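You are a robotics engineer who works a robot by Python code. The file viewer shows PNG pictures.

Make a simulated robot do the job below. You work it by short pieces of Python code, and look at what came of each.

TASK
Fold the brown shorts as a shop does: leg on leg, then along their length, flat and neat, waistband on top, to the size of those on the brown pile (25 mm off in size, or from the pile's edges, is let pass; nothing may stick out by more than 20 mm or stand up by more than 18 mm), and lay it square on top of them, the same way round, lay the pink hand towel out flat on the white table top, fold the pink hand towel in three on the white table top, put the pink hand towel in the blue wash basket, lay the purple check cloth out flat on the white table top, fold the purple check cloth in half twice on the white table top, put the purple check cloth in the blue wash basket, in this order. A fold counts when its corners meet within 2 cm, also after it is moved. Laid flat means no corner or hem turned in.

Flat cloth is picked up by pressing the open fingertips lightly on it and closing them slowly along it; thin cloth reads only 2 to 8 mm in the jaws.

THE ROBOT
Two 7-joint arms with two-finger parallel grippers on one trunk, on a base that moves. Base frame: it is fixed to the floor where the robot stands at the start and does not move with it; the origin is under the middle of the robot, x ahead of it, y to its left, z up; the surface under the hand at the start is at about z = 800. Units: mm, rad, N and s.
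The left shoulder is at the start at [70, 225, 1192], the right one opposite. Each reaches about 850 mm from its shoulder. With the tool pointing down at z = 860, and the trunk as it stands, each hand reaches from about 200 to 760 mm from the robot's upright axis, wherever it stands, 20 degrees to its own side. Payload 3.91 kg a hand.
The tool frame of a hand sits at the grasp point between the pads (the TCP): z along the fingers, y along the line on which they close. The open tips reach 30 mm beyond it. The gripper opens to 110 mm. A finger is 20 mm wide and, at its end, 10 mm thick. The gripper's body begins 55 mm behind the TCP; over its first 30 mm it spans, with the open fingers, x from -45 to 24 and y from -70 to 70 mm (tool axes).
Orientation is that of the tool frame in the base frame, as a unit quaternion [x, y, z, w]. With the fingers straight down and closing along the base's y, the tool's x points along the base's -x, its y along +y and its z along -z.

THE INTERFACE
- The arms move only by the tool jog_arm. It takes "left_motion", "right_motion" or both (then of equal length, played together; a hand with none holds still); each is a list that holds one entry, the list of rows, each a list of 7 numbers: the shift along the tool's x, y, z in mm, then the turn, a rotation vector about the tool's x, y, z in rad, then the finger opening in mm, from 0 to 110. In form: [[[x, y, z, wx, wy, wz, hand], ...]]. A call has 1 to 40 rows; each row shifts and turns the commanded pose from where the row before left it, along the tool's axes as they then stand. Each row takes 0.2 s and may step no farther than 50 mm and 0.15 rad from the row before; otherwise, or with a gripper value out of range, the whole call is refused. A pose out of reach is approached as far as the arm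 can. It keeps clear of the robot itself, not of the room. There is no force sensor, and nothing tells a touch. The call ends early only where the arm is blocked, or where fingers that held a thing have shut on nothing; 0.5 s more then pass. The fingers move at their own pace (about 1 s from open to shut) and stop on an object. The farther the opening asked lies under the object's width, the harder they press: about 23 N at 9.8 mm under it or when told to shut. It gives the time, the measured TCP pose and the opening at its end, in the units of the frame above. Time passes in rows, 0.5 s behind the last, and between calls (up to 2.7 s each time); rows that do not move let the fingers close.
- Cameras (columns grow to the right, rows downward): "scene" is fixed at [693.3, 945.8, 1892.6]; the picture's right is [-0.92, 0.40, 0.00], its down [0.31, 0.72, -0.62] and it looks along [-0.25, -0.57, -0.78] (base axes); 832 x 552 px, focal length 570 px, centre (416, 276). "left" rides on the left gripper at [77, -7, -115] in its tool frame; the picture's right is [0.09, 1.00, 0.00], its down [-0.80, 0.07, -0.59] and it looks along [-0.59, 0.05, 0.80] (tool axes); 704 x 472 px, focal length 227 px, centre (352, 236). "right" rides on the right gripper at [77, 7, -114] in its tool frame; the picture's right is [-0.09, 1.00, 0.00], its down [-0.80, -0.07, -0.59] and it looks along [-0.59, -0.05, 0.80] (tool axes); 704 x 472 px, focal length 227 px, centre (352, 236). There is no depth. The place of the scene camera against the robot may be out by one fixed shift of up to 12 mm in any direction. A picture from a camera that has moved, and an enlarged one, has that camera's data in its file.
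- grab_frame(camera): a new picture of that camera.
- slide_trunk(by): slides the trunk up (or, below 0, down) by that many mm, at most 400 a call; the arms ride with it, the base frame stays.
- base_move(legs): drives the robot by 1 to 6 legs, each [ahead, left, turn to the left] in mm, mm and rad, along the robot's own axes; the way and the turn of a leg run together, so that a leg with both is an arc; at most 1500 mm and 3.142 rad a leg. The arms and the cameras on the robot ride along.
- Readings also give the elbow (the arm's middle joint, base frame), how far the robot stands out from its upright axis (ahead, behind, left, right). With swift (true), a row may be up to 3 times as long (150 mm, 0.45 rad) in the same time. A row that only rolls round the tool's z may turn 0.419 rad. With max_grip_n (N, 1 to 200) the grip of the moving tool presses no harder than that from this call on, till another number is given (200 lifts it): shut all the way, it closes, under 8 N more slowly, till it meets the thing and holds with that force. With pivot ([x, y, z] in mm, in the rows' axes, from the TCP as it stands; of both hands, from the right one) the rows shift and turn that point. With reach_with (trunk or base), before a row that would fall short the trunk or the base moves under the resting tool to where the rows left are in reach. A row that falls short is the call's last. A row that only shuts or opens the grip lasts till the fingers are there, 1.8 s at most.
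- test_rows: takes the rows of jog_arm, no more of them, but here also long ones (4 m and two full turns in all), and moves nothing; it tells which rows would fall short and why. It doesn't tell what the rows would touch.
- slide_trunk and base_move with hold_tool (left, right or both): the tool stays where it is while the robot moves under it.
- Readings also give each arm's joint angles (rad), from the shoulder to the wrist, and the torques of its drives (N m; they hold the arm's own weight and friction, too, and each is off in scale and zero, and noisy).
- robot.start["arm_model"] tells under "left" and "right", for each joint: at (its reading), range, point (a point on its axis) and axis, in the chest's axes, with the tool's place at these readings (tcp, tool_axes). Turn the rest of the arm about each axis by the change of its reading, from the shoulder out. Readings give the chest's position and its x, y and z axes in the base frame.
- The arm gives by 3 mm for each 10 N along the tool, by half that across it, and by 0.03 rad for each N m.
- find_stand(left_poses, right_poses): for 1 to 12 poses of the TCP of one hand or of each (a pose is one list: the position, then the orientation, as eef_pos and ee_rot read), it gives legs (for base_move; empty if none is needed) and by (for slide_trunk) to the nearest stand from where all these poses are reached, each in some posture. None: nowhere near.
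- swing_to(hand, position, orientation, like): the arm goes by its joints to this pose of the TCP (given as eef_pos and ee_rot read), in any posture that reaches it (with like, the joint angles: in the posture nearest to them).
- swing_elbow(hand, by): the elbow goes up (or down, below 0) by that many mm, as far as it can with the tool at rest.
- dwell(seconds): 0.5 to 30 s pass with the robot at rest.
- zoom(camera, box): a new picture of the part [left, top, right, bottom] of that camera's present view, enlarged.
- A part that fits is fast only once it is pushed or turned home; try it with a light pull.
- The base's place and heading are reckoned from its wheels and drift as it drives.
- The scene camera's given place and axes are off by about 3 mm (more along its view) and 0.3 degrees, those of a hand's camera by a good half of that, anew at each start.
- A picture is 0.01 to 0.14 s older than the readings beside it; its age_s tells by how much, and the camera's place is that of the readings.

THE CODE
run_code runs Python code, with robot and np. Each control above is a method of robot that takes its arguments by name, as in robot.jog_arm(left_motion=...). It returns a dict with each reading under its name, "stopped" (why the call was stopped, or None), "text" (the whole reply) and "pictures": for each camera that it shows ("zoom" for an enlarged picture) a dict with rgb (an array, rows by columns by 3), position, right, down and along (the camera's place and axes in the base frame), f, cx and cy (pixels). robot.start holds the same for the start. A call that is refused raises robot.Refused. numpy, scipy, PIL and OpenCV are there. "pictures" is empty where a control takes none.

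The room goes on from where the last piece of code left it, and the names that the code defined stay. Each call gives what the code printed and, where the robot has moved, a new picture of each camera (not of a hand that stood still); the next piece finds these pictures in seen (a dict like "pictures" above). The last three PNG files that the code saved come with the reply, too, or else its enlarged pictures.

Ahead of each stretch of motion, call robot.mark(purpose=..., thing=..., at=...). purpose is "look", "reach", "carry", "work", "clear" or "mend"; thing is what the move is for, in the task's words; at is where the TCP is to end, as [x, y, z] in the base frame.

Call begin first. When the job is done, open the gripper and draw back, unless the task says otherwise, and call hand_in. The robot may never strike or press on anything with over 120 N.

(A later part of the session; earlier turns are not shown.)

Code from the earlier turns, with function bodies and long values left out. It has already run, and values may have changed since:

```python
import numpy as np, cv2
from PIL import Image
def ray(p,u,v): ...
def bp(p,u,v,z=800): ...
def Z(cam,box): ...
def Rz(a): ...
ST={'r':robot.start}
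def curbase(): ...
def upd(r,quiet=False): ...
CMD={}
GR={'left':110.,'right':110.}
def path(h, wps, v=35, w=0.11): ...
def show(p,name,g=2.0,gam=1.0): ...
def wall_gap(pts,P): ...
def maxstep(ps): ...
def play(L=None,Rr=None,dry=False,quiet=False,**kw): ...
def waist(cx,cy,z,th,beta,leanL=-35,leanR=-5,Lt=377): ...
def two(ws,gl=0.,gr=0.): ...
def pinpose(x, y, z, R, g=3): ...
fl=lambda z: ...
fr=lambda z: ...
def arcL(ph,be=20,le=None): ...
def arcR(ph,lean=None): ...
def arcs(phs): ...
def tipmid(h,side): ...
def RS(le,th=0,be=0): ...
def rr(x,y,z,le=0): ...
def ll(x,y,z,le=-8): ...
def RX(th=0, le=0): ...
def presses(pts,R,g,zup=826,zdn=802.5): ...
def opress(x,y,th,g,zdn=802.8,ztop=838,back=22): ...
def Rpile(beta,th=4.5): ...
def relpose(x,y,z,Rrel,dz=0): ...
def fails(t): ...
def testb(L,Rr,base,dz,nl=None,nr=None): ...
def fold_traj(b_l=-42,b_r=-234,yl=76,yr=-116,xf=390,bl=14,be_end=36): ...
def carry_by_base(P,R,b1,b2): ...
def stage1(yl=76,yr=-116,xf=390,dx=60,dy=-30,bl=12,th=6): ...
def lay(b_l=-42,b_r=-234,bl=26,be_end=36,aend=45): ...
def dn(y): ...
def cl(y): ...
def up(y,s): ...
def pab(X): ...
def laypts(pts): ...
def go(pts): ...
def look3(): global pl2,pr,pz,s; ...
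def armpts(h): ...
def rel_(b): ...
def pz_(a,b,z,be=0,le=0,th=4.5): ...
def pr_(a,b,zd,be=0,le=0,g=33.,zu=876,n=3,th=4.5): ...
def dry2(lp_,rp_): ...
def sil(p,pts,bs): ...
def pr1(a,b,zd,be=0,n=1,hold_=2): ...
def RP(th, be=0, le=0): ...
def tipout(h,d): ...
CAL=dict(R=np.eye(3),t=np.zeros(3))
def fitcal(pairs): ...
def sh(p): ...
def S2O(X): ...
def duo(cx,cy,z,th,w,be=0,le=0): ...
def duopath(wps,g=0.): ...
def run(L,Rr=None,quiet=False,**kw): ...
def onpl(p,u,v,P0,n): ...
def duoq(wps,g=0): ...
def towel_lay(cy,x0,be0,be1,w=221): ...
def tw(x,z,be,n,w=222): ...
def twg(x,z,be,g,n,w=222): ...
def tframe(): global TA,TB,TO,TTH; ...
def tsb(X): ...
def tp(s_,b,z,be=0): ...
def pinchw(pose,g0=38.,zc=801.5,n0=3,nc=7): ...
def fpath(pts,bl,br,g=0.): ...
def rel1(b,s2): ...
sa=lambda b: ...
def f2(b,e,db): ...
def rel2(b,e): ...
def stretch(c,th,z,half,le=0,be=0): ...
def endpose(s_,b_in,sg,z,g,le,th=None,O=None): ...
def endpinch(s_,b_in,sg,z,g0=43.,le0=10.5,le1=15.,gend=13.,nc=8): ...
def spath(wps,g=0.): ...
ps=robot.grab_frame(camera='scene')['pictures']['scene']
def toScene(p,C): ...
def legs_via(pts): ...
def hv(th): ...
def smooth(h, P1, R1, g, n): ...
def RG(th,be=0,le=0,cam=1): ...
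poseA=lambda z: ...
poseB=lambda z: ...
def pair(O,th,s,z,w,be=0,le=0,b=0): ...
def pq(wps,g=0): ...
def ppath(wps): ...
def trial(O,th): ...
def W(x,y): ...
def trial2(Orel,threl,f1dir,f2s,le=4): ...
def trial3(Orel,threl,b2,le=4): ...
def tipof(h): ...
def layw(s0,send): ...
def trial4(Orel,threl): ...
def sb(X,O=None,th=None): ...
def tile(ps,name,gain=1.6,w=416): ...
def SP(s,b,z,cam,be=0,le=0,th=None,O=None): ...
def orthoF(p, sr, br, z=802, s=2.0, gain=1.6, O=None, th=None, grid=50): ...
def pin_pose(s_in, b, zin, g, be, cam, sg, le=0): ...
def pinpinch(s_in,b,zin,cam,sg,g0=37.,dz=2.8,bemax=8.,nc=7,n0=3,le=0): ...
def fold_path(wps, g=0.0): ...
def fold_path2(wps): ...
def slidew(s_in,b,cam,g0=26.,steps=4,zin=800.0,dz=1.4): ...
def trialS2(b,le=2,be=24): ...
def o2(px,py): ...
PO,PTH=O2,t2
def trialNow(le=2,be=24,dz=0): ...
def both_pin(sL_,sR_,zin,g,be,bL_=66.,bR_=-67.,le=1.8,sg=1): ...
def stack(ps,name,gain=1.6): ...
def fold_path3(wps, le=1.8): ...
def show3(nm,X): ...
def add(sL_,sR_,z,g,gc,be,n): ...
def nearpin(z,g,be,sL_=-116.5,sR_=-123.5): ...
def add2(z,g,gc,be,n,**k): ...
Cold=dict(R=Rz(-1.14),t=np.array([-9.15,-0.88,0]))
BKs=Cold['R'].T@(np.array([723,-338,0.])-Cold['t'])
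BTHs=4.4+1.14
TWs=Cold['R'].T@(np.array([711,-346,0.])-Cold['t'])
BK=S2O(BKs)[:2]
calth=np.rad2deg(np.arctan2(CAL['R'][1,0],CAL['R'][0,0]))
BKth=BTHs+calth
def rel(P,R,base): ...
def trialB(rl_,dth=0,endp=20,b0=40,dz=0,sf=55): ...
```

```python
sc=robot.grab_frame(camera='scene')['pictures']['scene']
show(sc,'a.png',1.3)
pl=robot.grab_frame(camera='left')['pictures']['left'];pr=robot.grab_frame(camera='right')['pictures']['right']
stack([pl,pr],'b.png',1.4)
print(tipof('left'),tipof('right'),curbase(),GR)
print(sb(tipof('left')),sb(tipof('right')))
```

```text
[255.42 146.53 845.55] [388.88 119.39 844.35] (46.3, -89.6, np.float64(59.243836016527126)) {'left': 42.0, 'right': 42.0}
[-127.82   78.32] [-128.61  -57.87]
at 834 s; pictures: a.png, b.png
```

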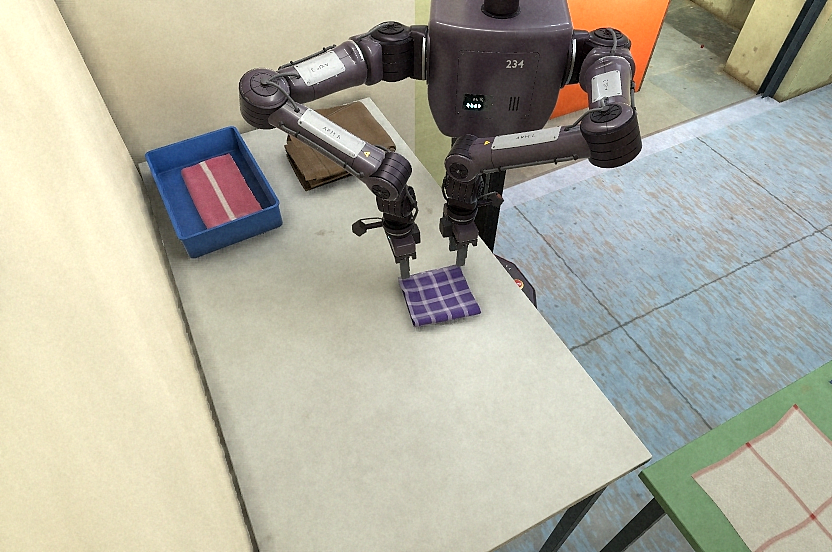

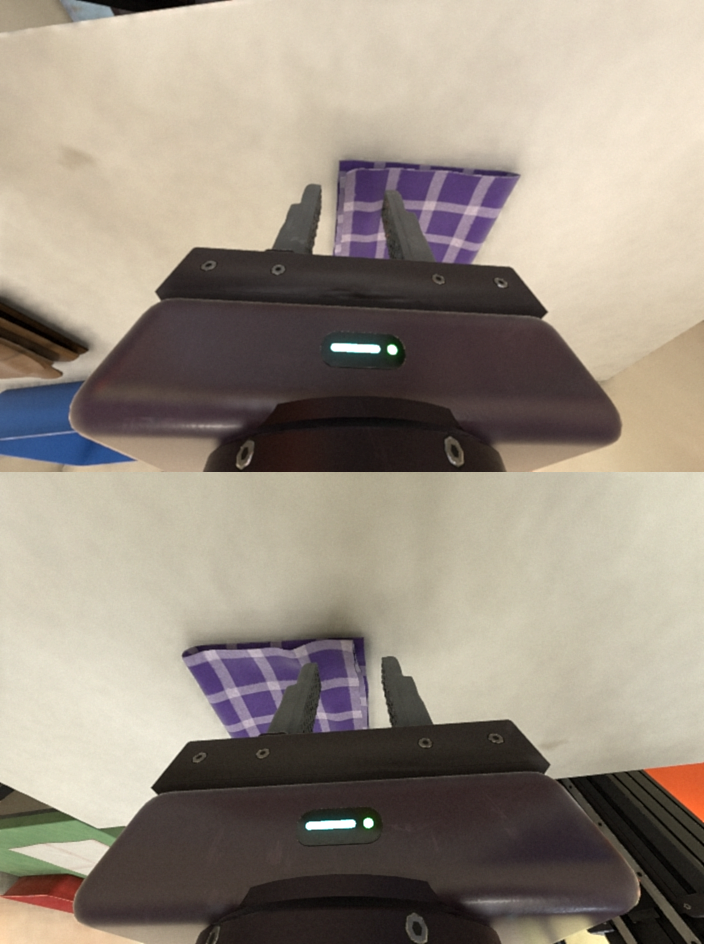

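```python
z=Z('scene',[385,245,505,345]);show(z,'a.png',1.3)
pl=robot.grab_frame(camera='left')['pictures']['left'];pr=robot.grab_frame(camera='right')['pictures']['right']
im=np.hstack([orthoF(pl,(-170,60),(-110,130),z=804,s=2.5),orthoF(pr,(-170,60),(-110,130),z=804,s=2.5)])
Image.fromarray(im).save('b.png')
print(ST['r']['time'] if 'time' in ST['r'] else ST['r'].keys())
print(tipof('left'),tipof('right'),curbase(),GR,CMD.keys())
```

```text
dict_keys(['stopped', 'text', 'clock', 'left_eef_pos', 'left_ee_rot', 'left_gripper_width', 'left_joint angles', 'left_joint torques', 'left_elbow', 'right_eef_pos', 'right_ee_rot', 'right_gripper_width', 'right_joint angles', 'right_joint torques', 'right_elbow', 'trunk travel left (down, up)', 'robot x, y, heading', 'stands out', 'chest position', 'chest axes', 'pictures', 'arm_model', "left joints allow a turn about the tool's z of", "right joints allow a turn about the tool's z of", 'cut short', 'stopped in leg 1'])
[255.42 146.53 845.55] [388.88 119.39 844.35] (46.3, -89.6, np.float64(59.243836016527126)) {'left': 42.0, 'right': 42.0} dict_keys(['left', 'right'])
at 834 s; pictures: a.png, b.png
```

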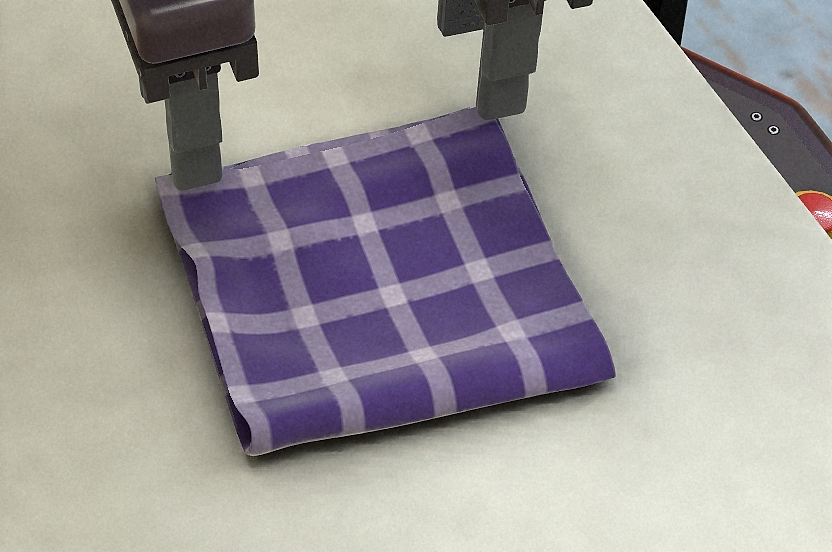

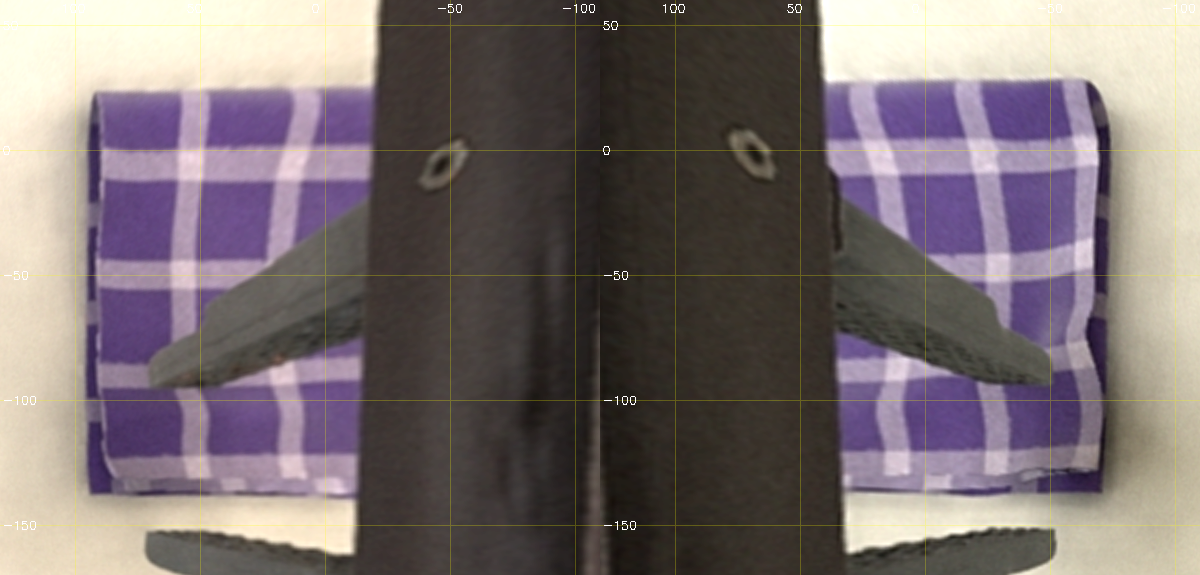

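```python
SIN=(-5.,-5.);BL,BR=77.,-56.
def bp2(zin,g,be,ds=0): return both_pin(SIN[0]+ds,SIN[1]+ds,zin,g,be,BL,BR,sg=1)
w=[(bp2(838,42,-4,-35),42,4),(bp2(822,42,-6.5),42,2),(bp2(810,42,-6.5),42,1),(bp2(805.2,42,-6.5),42,2)]
L=path('left',[(*a[0],g,n) for a,g,n in w]);Rr=path('right',[(*a[1],g,n) for a,g,n in w])
for ps in (L,Rr):
    P,R=ps[-1][:2];t=P+R[:,2]*30
    for sg in(-1,1):
        y=R[:,1]*np.sign(R[:2,1]@hv(PTH))*sg
        print(sg,sb(t+y*21).round(1),(t+y*21)[2].round(1),(t+y*31)[2].round(1))
print(maxstep(L),maxstep(Rr),play(L,Rr,dry=True))
```

```text
-1 [-5. 77.] 805.2 806.3
1 [36.7 76.9] 800.4 799.3
-1 [ -5. -56.] 805.2 806.3
1 [ 36.7 -55.9] 800.4 799.3
(np.float64(0.031), np.float64(28.2)) (np.float64(0.031), np.float64(28.5)) every row is in reach
at 834 s; pictures: scene
```

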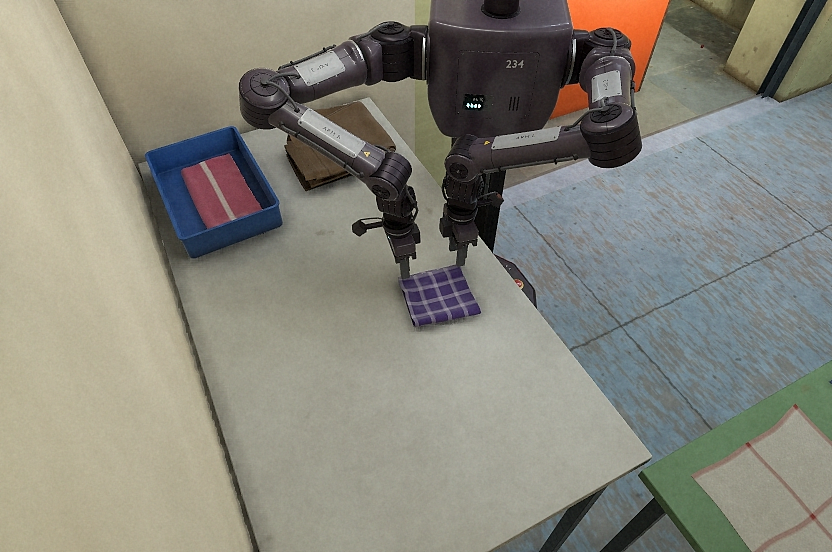

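```python
robot.mark(purpose='reach',thing='purple check cloth',at=[float(v) for v in L[-1][0]])
r=run(L,Rr)
print(tipof('left'),tipof('right'),sb(tipof('left')),sb(tipof('right')))
a=Z('left',[250,120,480,275]);b=Z('right',[230,120,460,275]);stack([a,b],'a.png',1.4)
z=Z('scene',[385,245,505,345]);show(z,'b.png',1.3)
```

```text
t 836.3 stopped: None base [ 46.3 -89.6  59.2] chest z 1236.5
  left tip [284.2 287.6 803.6] g 42.1 elb [31.0, 350.0, 1244.0] q [1.63, 0.091, -2.135, 1.457, -0.972, 0.222, 1.731]
  right tip [415.5 261.8 803.3] g 42.1 elb [510.0, 43.0, 1223.0] q [1.552, 0.428, -2.018, 1.412, -1.185, 0.143, 0.649]
    left err [-0.4  0.4  0.8] [-0.   0.   0.1]
    right err [0.6 0.2 0.5] [0.1 0.1 0.1]
[284.16 287.59 803.61] [415.48 261.81 803.3 ] [16.14 77.43] [ 16.27 -56.4 ]
at 836 s; pictures: scene, right, left, a.png, b.png
```

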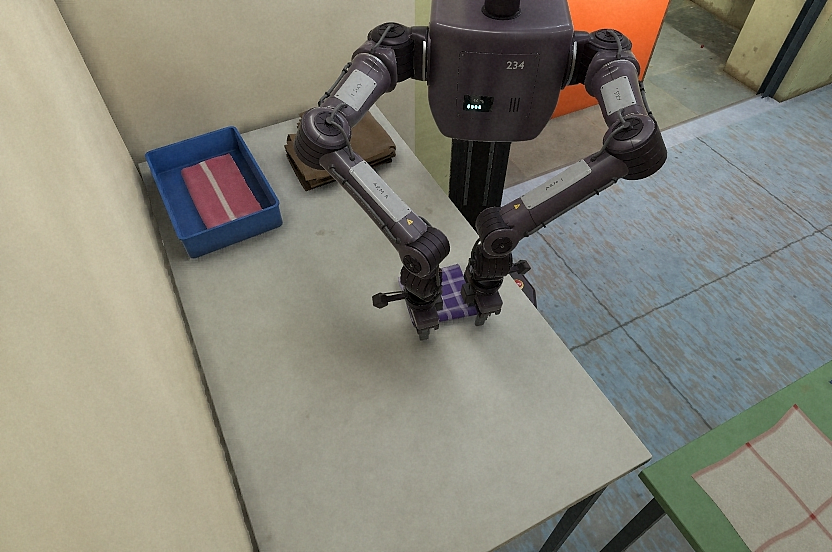

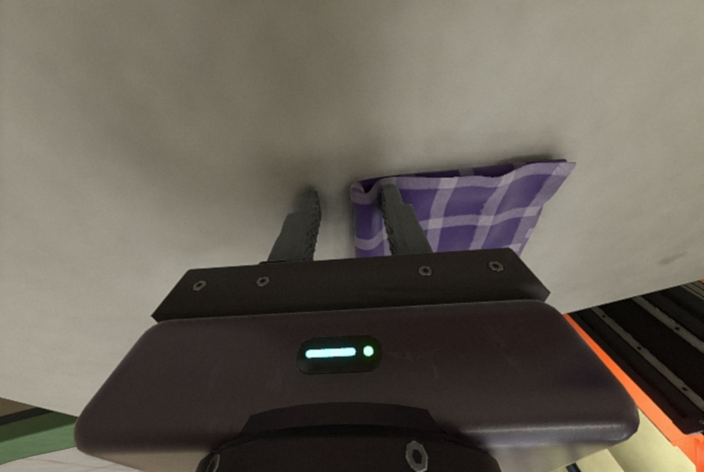

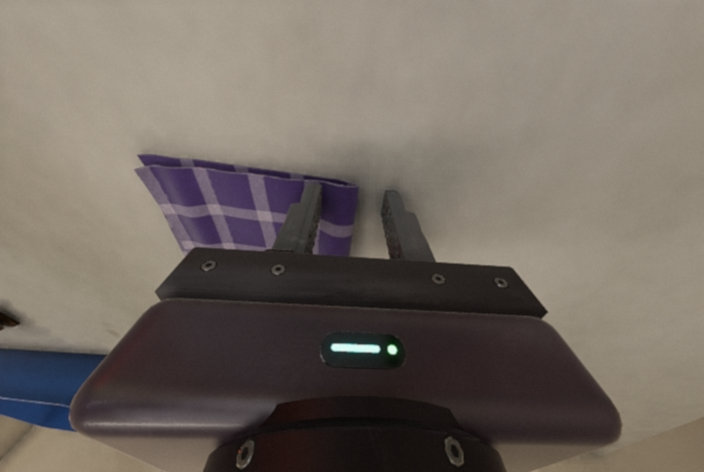

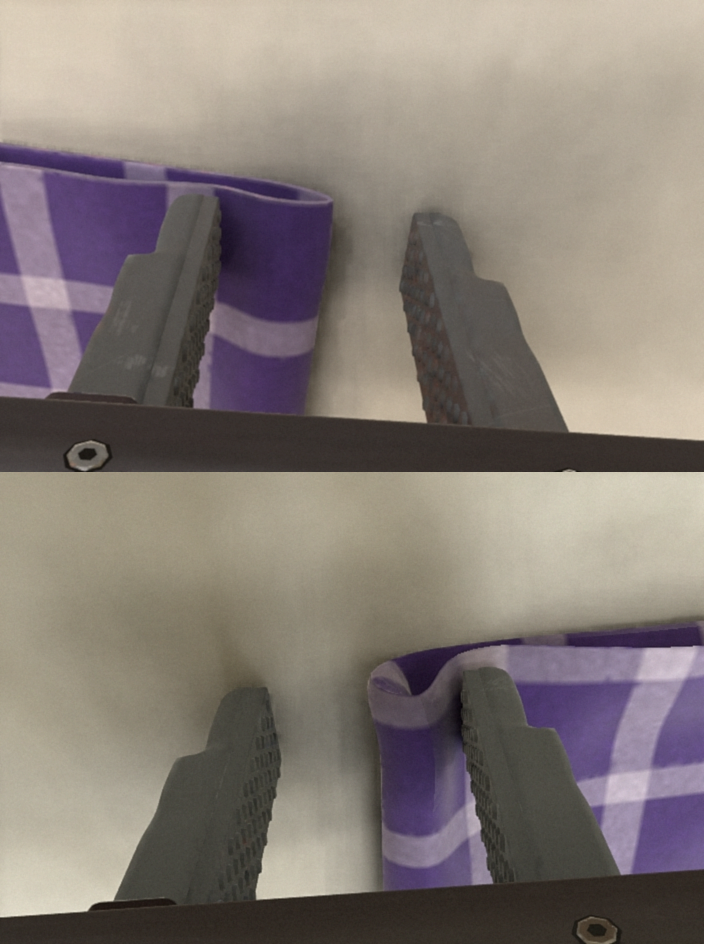

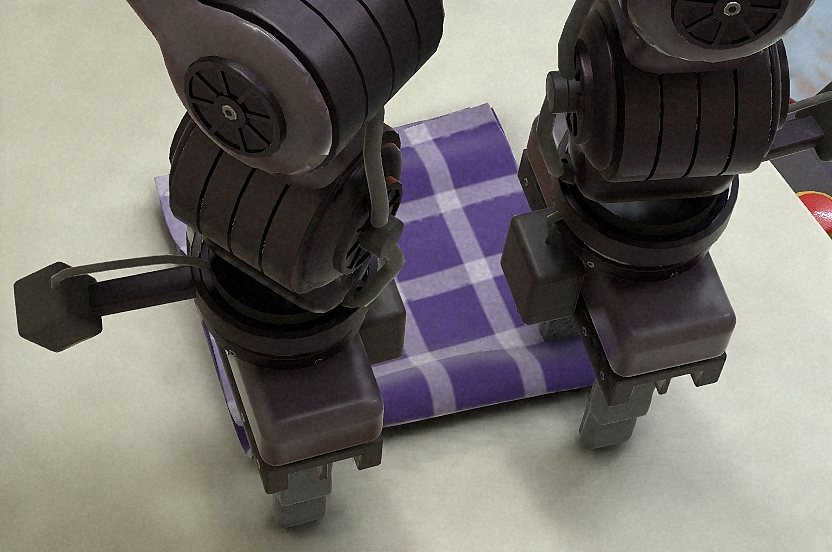

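```python
w=[(bp2(805.2,38,-7.2),35,1),(bp2(805.2,33,-8.2),29,1),(bp2(805.2,28,-9.5),24,1),(bp2(805.2,23,-10),20,1),(bp2(805.2,19,-10),19,1)]
L=path('left',[(*a[0],g,n) for a,g,n in w]);Rr=path('right',[(*a[1],g,n) for a,g,n in w])
robot.mark(purpose='reach',thing='purple check cloth',at=[float(v) for v in L[-1][0]])
r=run(L,Rr)
a=Z('left',[270,140,440,255]);b=Z('right',[270,140,440,255]);stack([a,b],'a.png',1.4)
z=Z('scene',[385,245,505,345]);show(z,'b.png',1.3)
```

```text
t 837.6 stopped: None base [ 46.3 -89.6  59.2] chest z 1236.3
  left tip [282.7 276.  804.4] g 17.6 elb [31.0, 350.0, 1240.0] q [1.616, 0.094, -2.119, 1.443, -0.981, 0.276, 1.719]
  right tip [413.2 250.9 803.4] g 16.9 elb [506.0, 48.0, 1221.0] q [1.548, 0.407, -2.021, 1.384, -1.232, 0.188, 0.641]
    left err [0.5 0.1 0.8] [0.  0.2 0.1]
    right err [ 0.6  0.7 -0.2] [0.  0.1 0.1]
at 838 s; pictures: scene, right, left, a.png, b.png
```

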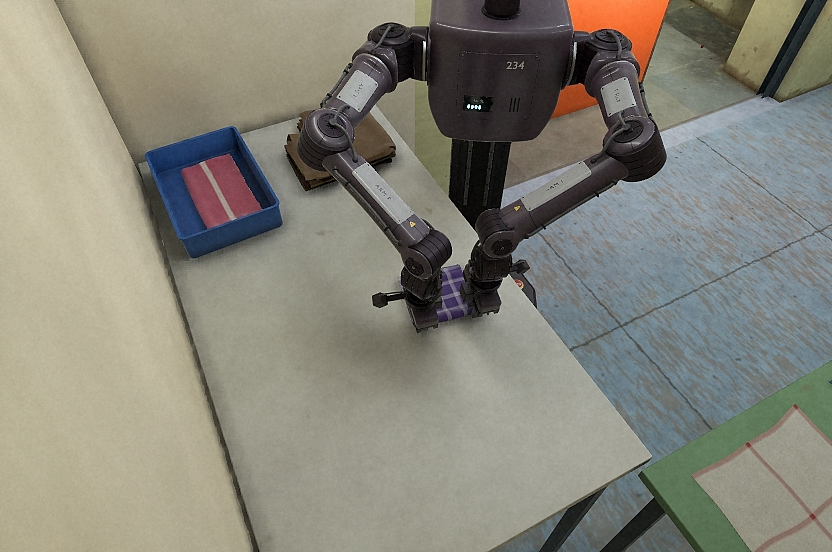

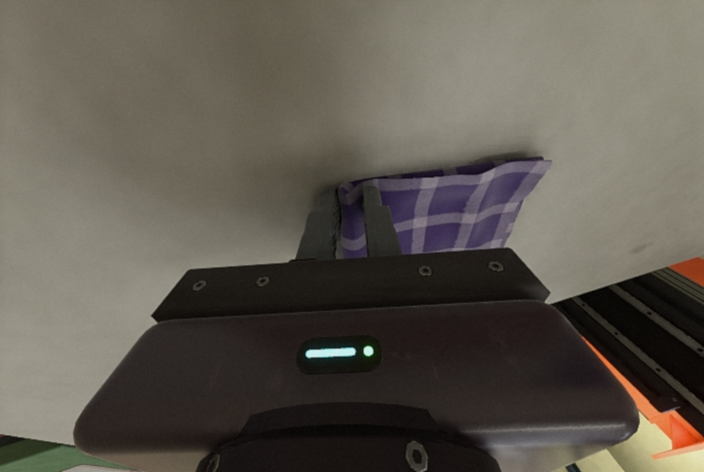

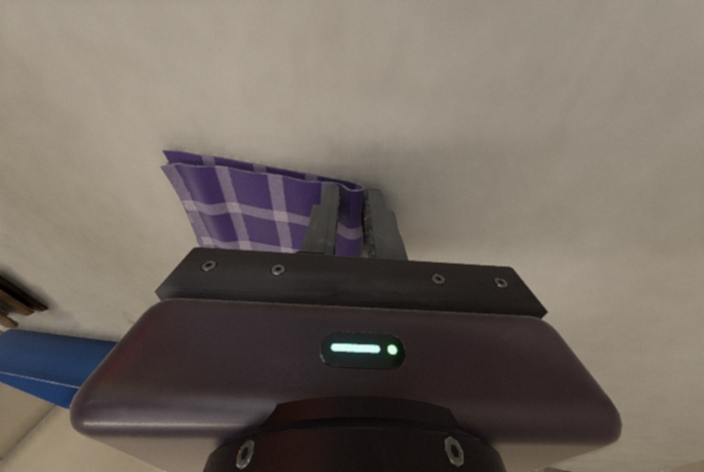

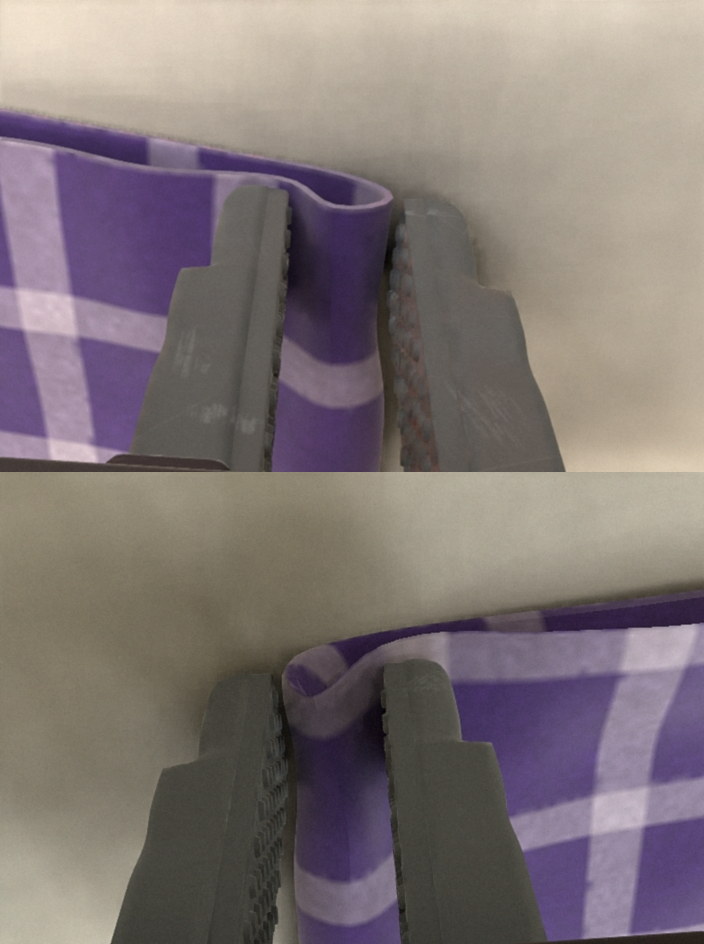

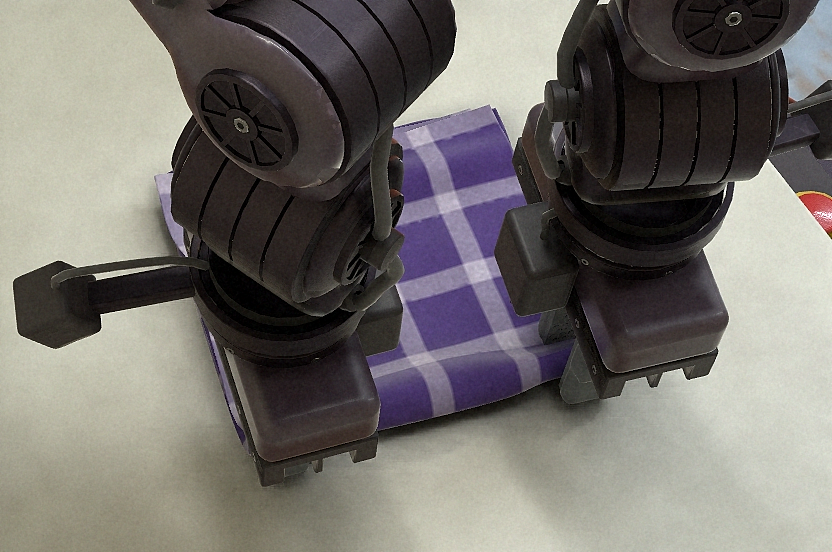

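```python
w=[(bp2(805.2,15,-10),11,1),(bp2(805.2,11,-10),6,1),(bp2(805.2,8,-9),2,1),(bp2(805.4,6,-8),0,1),(bp2(805.7,5,-8),0,3)]
L=path('left',[(*a[0],g,n) for a,g,n in w]);Rr=path('right',[(*a[1],g,n) for a,g,n in w])
r=run(L,Rr)
a=Z('left',[270,140,440,255]);b=Z('right',[270,140,440,255]);stack([a,b],'a.png',1.4)
z=Z('scene',[385,245,505,345]);show(z,'b.png',1.3)
```

```text
t 839.2 stopped: None base [ 46.3 -89.6  59.2] chest z 1236.4
  left tip [280.8 269.5 806.9] g 4.0 elb [29.0, 351.0, 1243.0] q [1.625, 0.103, -2.108, 1.503, -0.983, 0.213, 1.758]
  right tip [410.8 244.7 807. ] g 5.4 elb [516.0, 35.0, 1224.0] q [1.555, 0.459, -2.011, 1.468, -1.21, 0.145, 0.665]
    left err [-0.4  0.2  1.6] [ 0.2 -0.3  0.1]
    right err [-0.5  1.2  1.7] [0.  0.4 0.3]
at 839 s; pictures: scene, right, left, a.png, b.png
```

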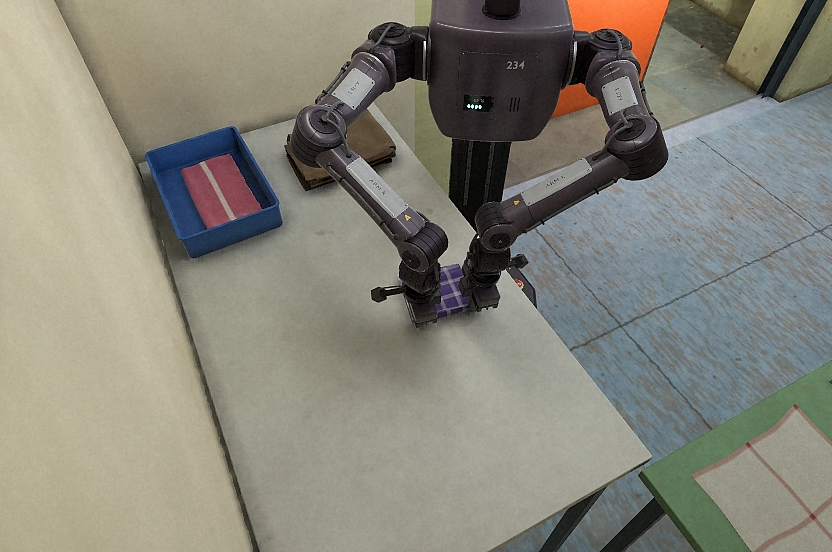

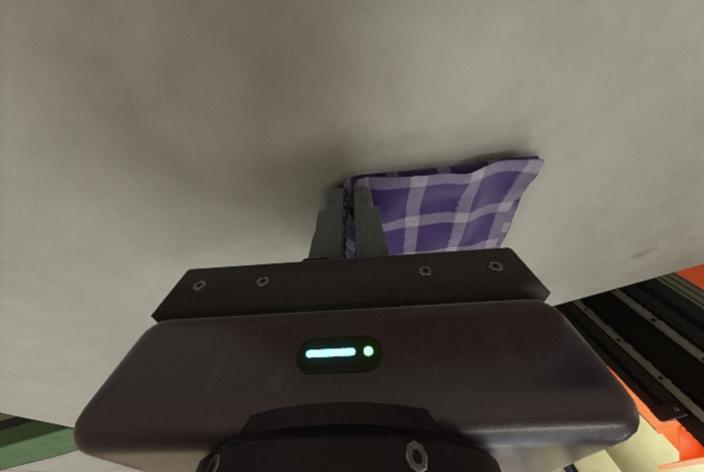

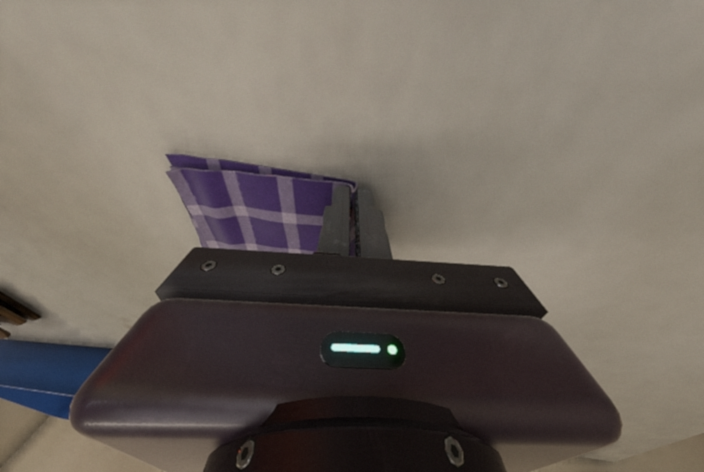

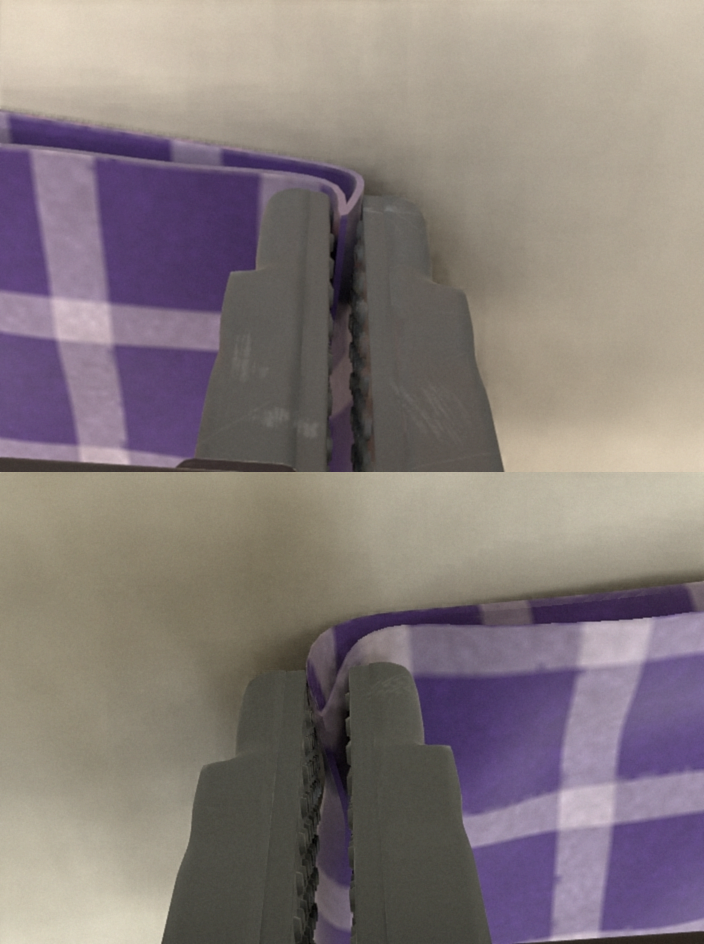

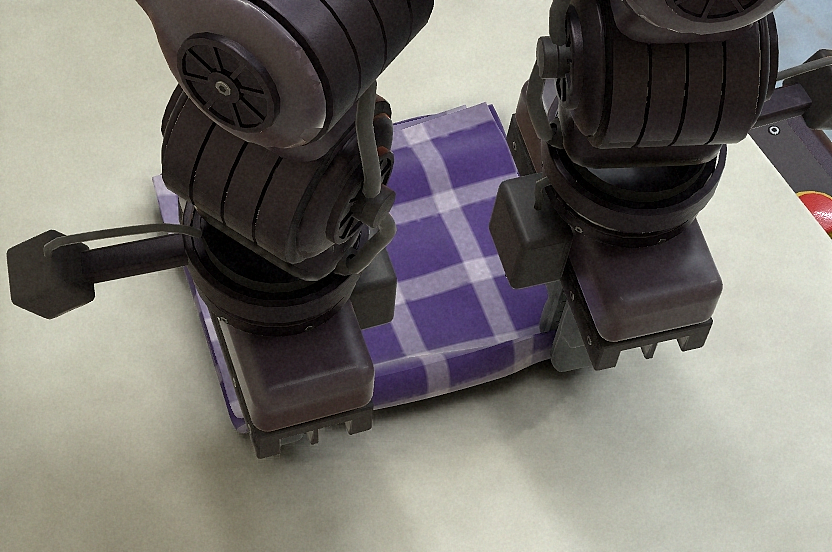

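```python
L,Rr=fold_path3([(-3,BL,-3,BR,815,-8,0,1),(-10,BL,-10,BR,845,-7,0,2),(-28,BL,-28,BR,890,-5,0,2),(-55,BL,-55,BR,935,-2,0,2),(-62,BL,-62,BR,975,1,0,2),(-55,BL,-55,BR,1015,3,0,2),(-50,BL,-50,BR,1030,4,0,2)])
print(maxstep(L),play(L,Rr,dry=True))
robot.mark(purpose='carry',thing='purple check cloth',at=[float(v) for v in L[-1][0]])
r=run(L,Rr)
z=Z('scene',[370,190,520,340]);show(z,'b.png',1.3)
a=Z('left',[220,60,500,280]);b=Z('right',[220,60,500,280]);stack([a,b],'a.png',1.4)
```

```text
(np.float64(0.026), np.float64(26.7)) every row is in reach
t 842.2 stopped: None base [ 46.4 -89.6  59.2] chest z 1236.8
  left tip [ 271.7  222.5 1030.3] g 3.6 elb [-2.0, 319.0, 1393.0] q [2.133, 0.143, -1.806, 1.913, -1.246, 0.394, 2.117]
  right tip [ 403.   196.7 1030.2] g 5.0 elb [538.0, -82.0, 1369.0] q [2.224, 0.768, -2.032, 2.094, -1.286, 0.36, 0.946]
    left err [-0.  -0.   0.3] [-0.1  0.1 -0.3]
    right err [ 0.6 -0.1  0.2] [-0.  -0.1  0.2]
at 843 s; pictures: scene, right, left, b.png, a.png
```

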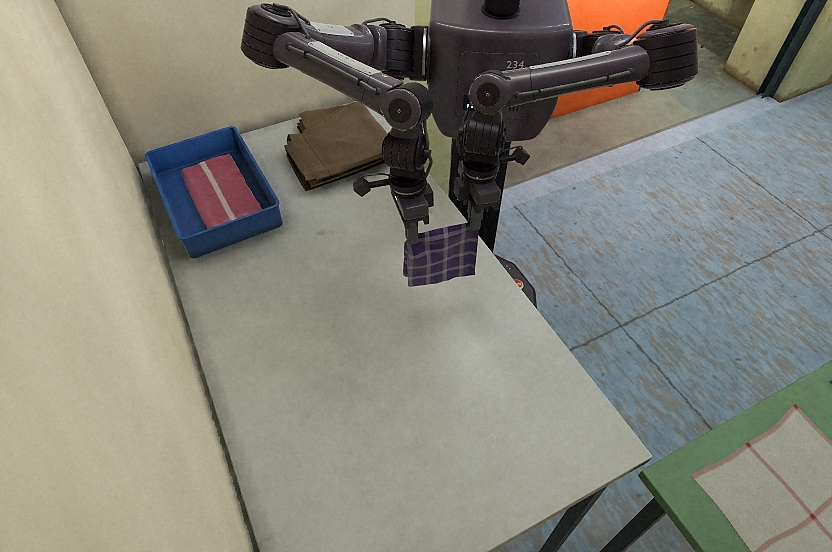

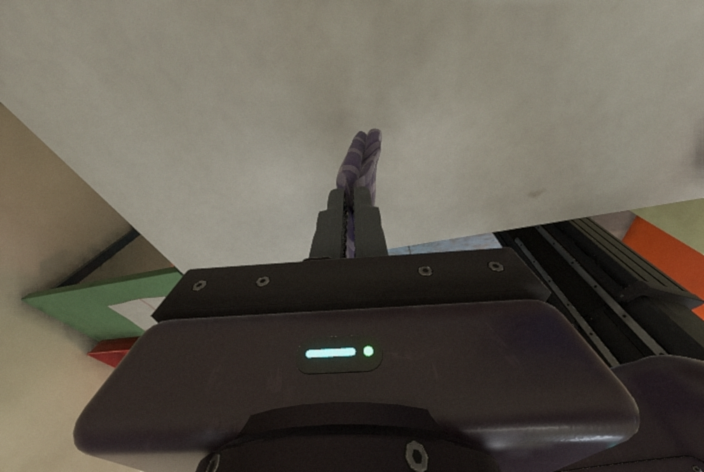

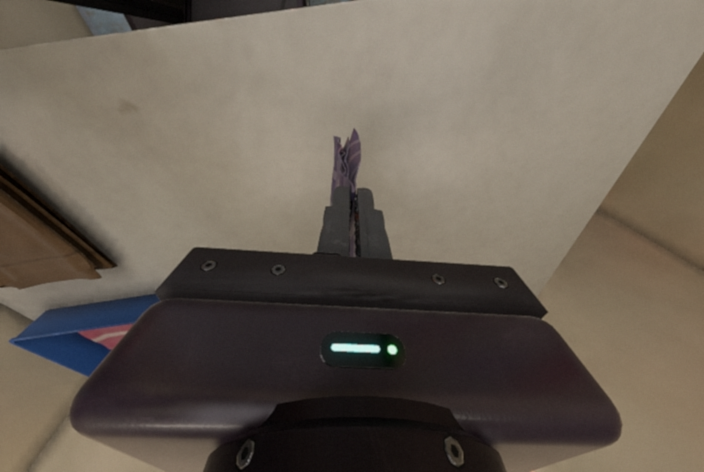

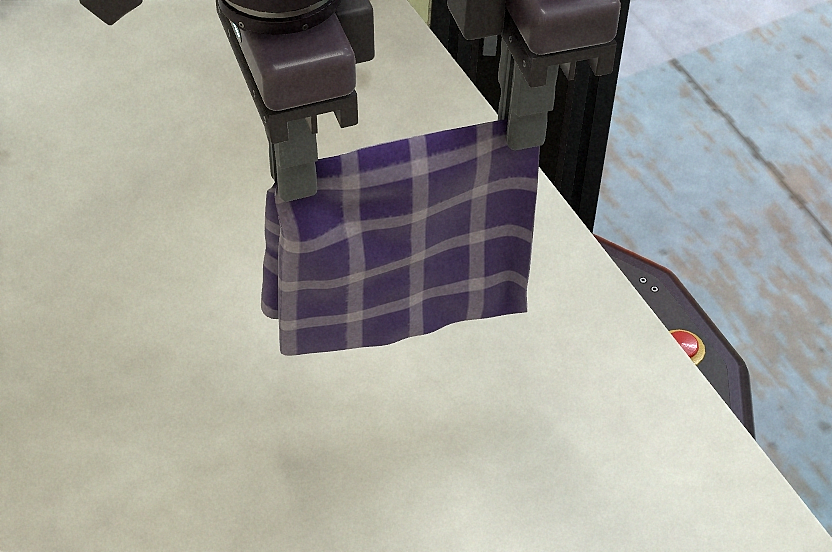

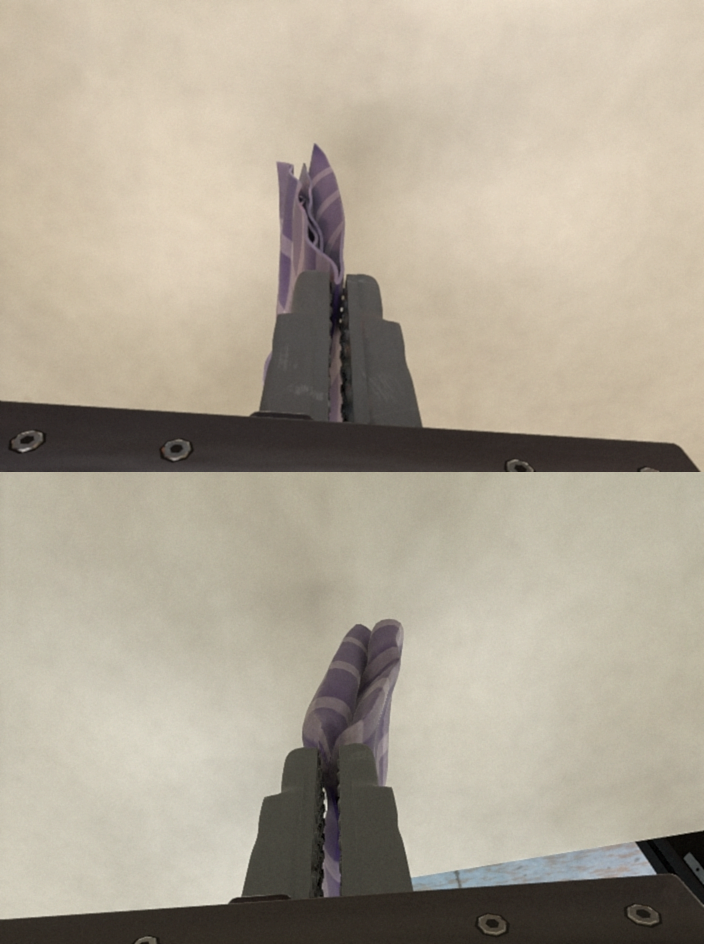

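```python
print(ST['r']['stands out'],ST['r']['trunk travel left (down, up)'])
sc=seen['scene']
for uv in [(650,455),(370,98),(560,345),(480,240)]: print(uv,bp(sc,*uv,800).round(0))
def trialC(b,dth=-4,endp=12,b0=48,dz=0,sf=52):
    th=BKth+dth;O=BK+b0*hv(BKth+90)
    ws=[(O,th,-92,1058,133,6,1.8),(O,th,-92,968,133,4,1.8),(O,th,-10,895,133,min(endp,8),1.8),(O,th,sf,828,133,endp,1.8),(O,th,sf,900,133,endp,1.8),(O,th,sf+12,826,133,endp,1.8)]
    Lq,Rq=pq(ws)
    nl=[(*relpose(520,-10,1050,RG(10,6,-2),dz),40,None)];nr=[(*relpose(520,-143,1050,RG(10,6,2,-1),dz),40,None)]
    return testb(Lq,Rq,b,dz,nl,nr)
for b in [(91,-115,-13),(120,-115,-13),(120,-100,-15),(140,-100,-15),(140,-115,-11)]:
    for endp in (8,14):
        print(b,endp,trialC(b,endp=endp,dth=-5))
```

```text
[480.0, 260.0, 310.0, 500.0] [-733.0, 207.0]
(650, 455) [103. 739. 800.]
(370, 98) [ 187. -601.  800.]
(560, 345) [128. 453. 800.]
(480, 240) [146. 100. 800.]
(91, -115, -13) 8 {'left': ('5, 6, 7', 'joint 3 at its end (1 is at the shoulder)', '35.0'), 'right': ('5, 6, 7', 'joint 3 at its end (1 is at the shoulder)', '29.0')}
(91, -115, -13) 14 {'left': ('5, 7', 'joint 3 at its end (1 is at the shoulder)', '10.0'), 'right': ('7', 'joint 3 at its end (1 is at the shoulder)', '19.0')}
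(120, -115, -13) 8 {'left': ('7', 'joint 3 at its end (1 is at the shoulder)', '36.0'), 'right': ('7', 'meet the other arm', '33.0')}
(120, -115, -13) 14 {}
(120, -100, -15) 8 {'left': ('5, 7', 'meet the other arm', '6.0'), 'right': ('5, 7', 'joint 3 at its end (1 is at the shoulder)', '4.0')}
(120, -100, -15) 14 {}
(140, -100, -15) 8 {}
(140, -100, -15) 14 {}
(140, -115, -11) 8 {'left': ('7', 'joint 3 at its end (1 is at the shoulder)', '13.0')}
(140, -115, -11) 14 {}
at 844 s; pictures: scene
```

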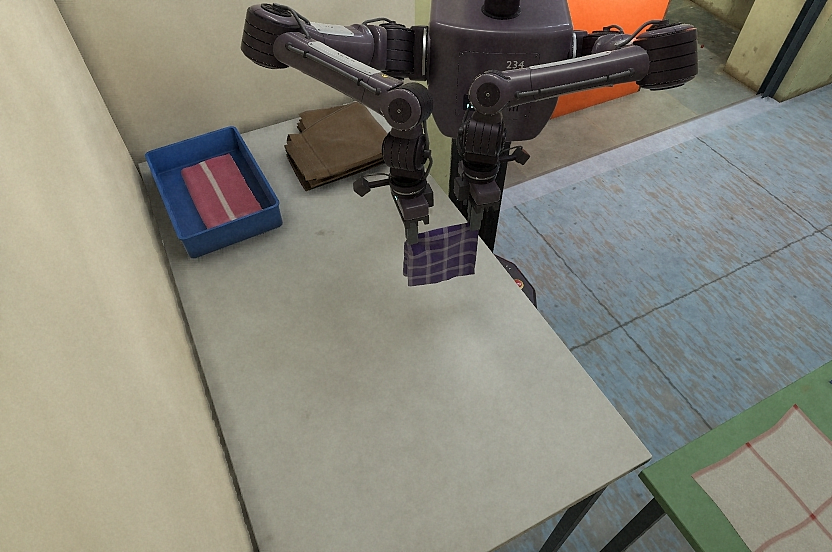

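```python
z=Z('scene',[400,100,620,330]);show(z,'a.png',2.0,0.8);zs=z
pr=robot.grab_frame(camera='right')['pictures']['right'];show(pr,'b.png',2.0,0.8)
print(ST['r']['chest position'],curbase(),CAL)
print(zs['rgb'].shape)
```

```text
[48.8, -85.3, 1236.8] (46.4, -89.6, np.float64(59.243836016527126)) {'R': array([[ 1.  ,  0.06,  0.  ],
       [-0.06,  1.  , -0.  ],
       [-0.  ,  0.  ,  1.  ]]), 't': array([ 5.92, -1.36,  0.  ])}
(552, 832, 3)
at 844 s; pictures: a.png, b.png
```

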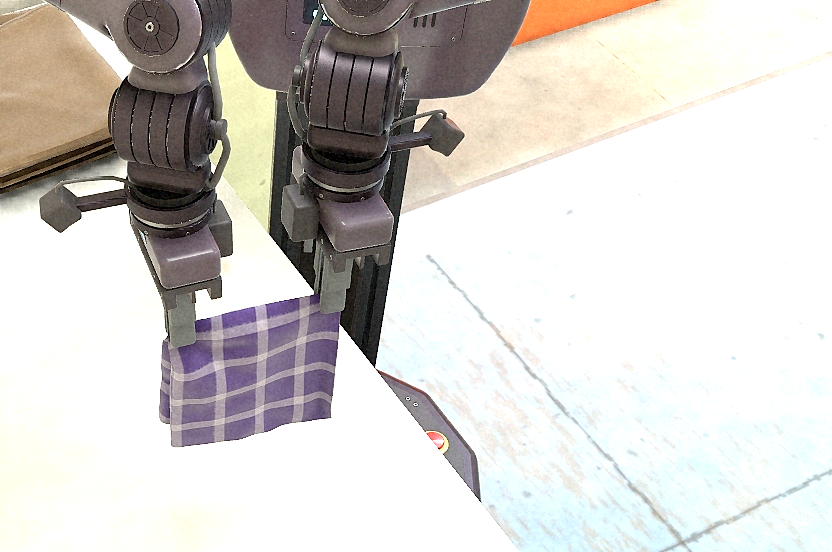

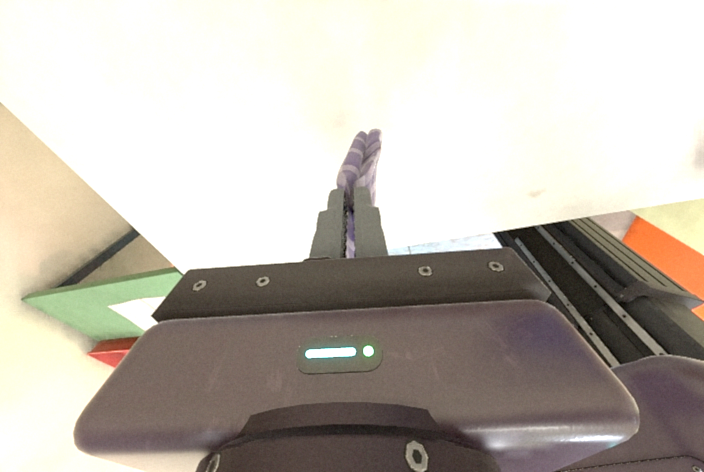

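```python
cb=curbase();C=Rz(-cb[2])
o=C@(np.array(pr['position'])-np.array([cb[0],cb[1],0]));print('cam rel',o)
sl=[]
for pts in ([(518,241),(613,358)],[(543,230),(660,351)],[(497,235),(590,345)],[(565,225),(700,345)]):
    s=[]
    for uv in pts:
        d=C@ray(pr,*uv)[1];s.append(d[1]/d[0])
    print(np.round(s,3));sl.append(np.mean(s))
for a,b in((0,1),(2,3)):
    # o_y+sa*(X-ox) = -(o_y+sb*(X-ox))
    X=o[0]-2*o[1]/(sl[a]+sl[b]);print('X',X,'half',o[1]+sl[a]*(X-o[0]))
```

```text
cam rel [ 440.39 -242.96 1171.3 ]
[-0.55 -0.54]
[-0.42 -0.43]
[-0.63 -0.58]
[-0.34 -0.35]
X -59.520616067351 half 30.52383354747272
X -71.09049690412968 half 65.71833632582675
at 844 s; pictures: none, as the robot has not moved
```

```python
BT=(135.,-100.,-15.)
thD=BKth-4;OD=BK+48*hv(BKth+90)
a,b=pair(OD,thD,-92,1060,133.3,4,1.8)
def torel_now(P,R):
    # pose that, after the base has gone to BT, will be (P,R)
    C=Rz(cb[2]-BT[2]);return C@(P-np.array([BT[0],BT[1],0]))+np.array([cb[0],cb[1],0]),C@R
a2=torel_now(*a);b2=torel_now(*b)
L=smooth('left',*a2,0,8);Rr=smooth('right',*b2,0,8)
print(maxstep(L),maxstep(Rr),play(L,Rr,dry=True))
print([round(np.linalg.norm((x[0]+x[1][:,2]*30)-(y[0]+y[1][:,2]*30)),1) for x,y in zip(L,Rr)])
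robot.mark(purpose='carry',thing='purple check cloth',at=[float(v) for v in L[-1][0]])
r=run(L,Rr)
pts,P=armpts('right')
C=Rz(BT[2]-cb[2]);f=lambda X:(X-np.array([cb[0],cb[1],0]))@C.T+np.array([BT[0],BT[1]+27,0])
print('elbow then',f(pts[3]),'gap',wall_gap(f(pts),f(P)))
```

```text
(np.float64(0.018), np.float64(23.5)) (np.float64(0.018), np.float64(21.1)) every row is in reach
[np.float64(133.0), np.float64(132.9), np.float64(132.9), np.float64(132.9), np.float64(133.0), np.float64(133.1), np.float64(133.2), np.float64(133.3)]
t 845.6 stopped: None base [ 46.4 -89.6  59.2] chest z 1237.8
  left tip [ 323.4  349.7 1060.6] g 3.6 elb [13.0, 307.0, 1398.0] q [2.162, 0.077, -2.004, 1.443, -1.234, 0.553, 1.588]
  right tip [ 451.8  309.5 1059.8] g 5.0 elb [495.0, -7.0, 1391.0] q [2.196, 0.468, -2.129, 1.553, -1.25, 0.525, 0.805]
    left err [-0.7 -0.1  0.6] [ 0.2 -0.1  0.1]
    right err [ 0.7 -0.3 -0.2] [0.  0.2 0.3]
elbow then [ 336.32 -486.32 1390.78] gap 129.69940809560921
at 846 s; pictures: scene, right, left
```

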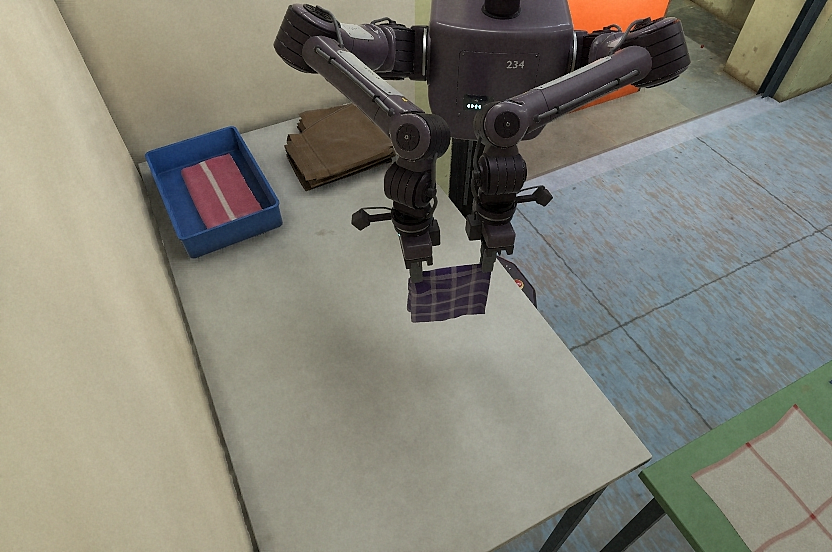

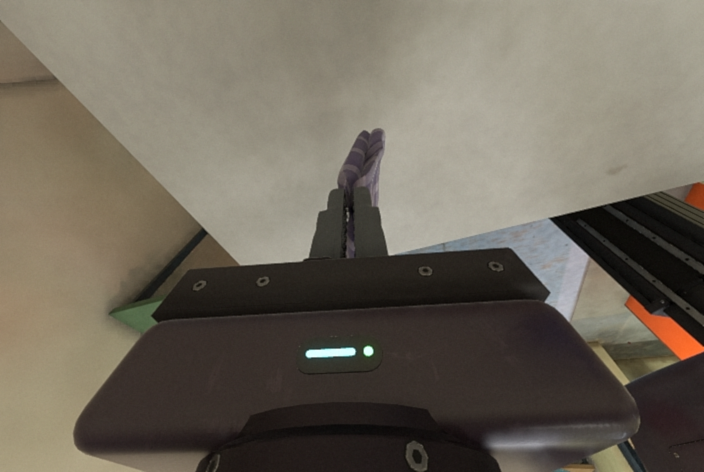

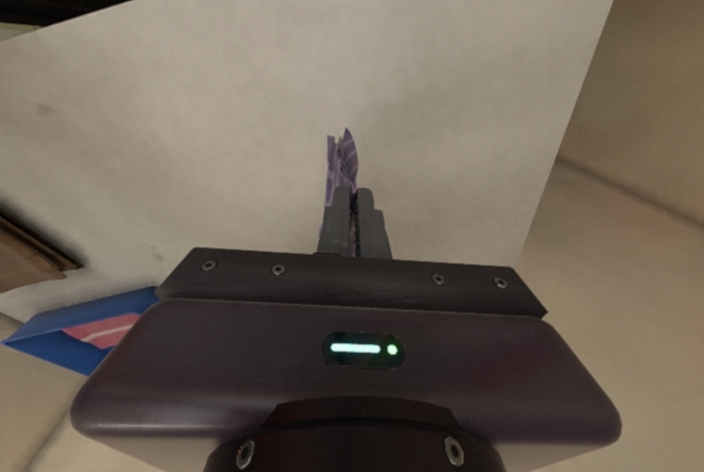

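```python
robot.mark(purpose='carry',thing='purple check cloth',at=[float(v) for v in (a[0]+b[0])/2])
print(legs_via([BT]))
r=upd(robot.base_move(legs=legs_via([BT])))
CMD.clear();cb=curbase()
print(r['stopped'],cb,tipof('left'),tipof('right'))
z=Z('scene',[130,60,340,270]);show(z,'a.png',1.3)
```

```text
[[83.90979601506181, -46.16174265989534, -1.2957993877991496]]
t 849.9 stopped: None base [134.3 -98.8 -14.8] chest z 1237.8
  left tip [ 632.4 -245.6 1060.6] g 3.6 elb [505.0, 41.0, 1398.0] q [2.161, 0.075, -2.004, 1.44, -1.236, 0.555, 1.588]
  right tip [ 629.4 -380.  1059.9] g 5.0 elb [337.0, -508.0, 1391.0] q [2.196, 0.468, -2.128, 1.55, -1.251, 0.525, 0.81]
None (134.3, -98.8, np.float64(-14.78231111437524)) [ 632.39 -245.56 1060.6 ] [ 629.43 -380.01 1059.89]
at 850 s; pictures: scene, right, left, a.png
```

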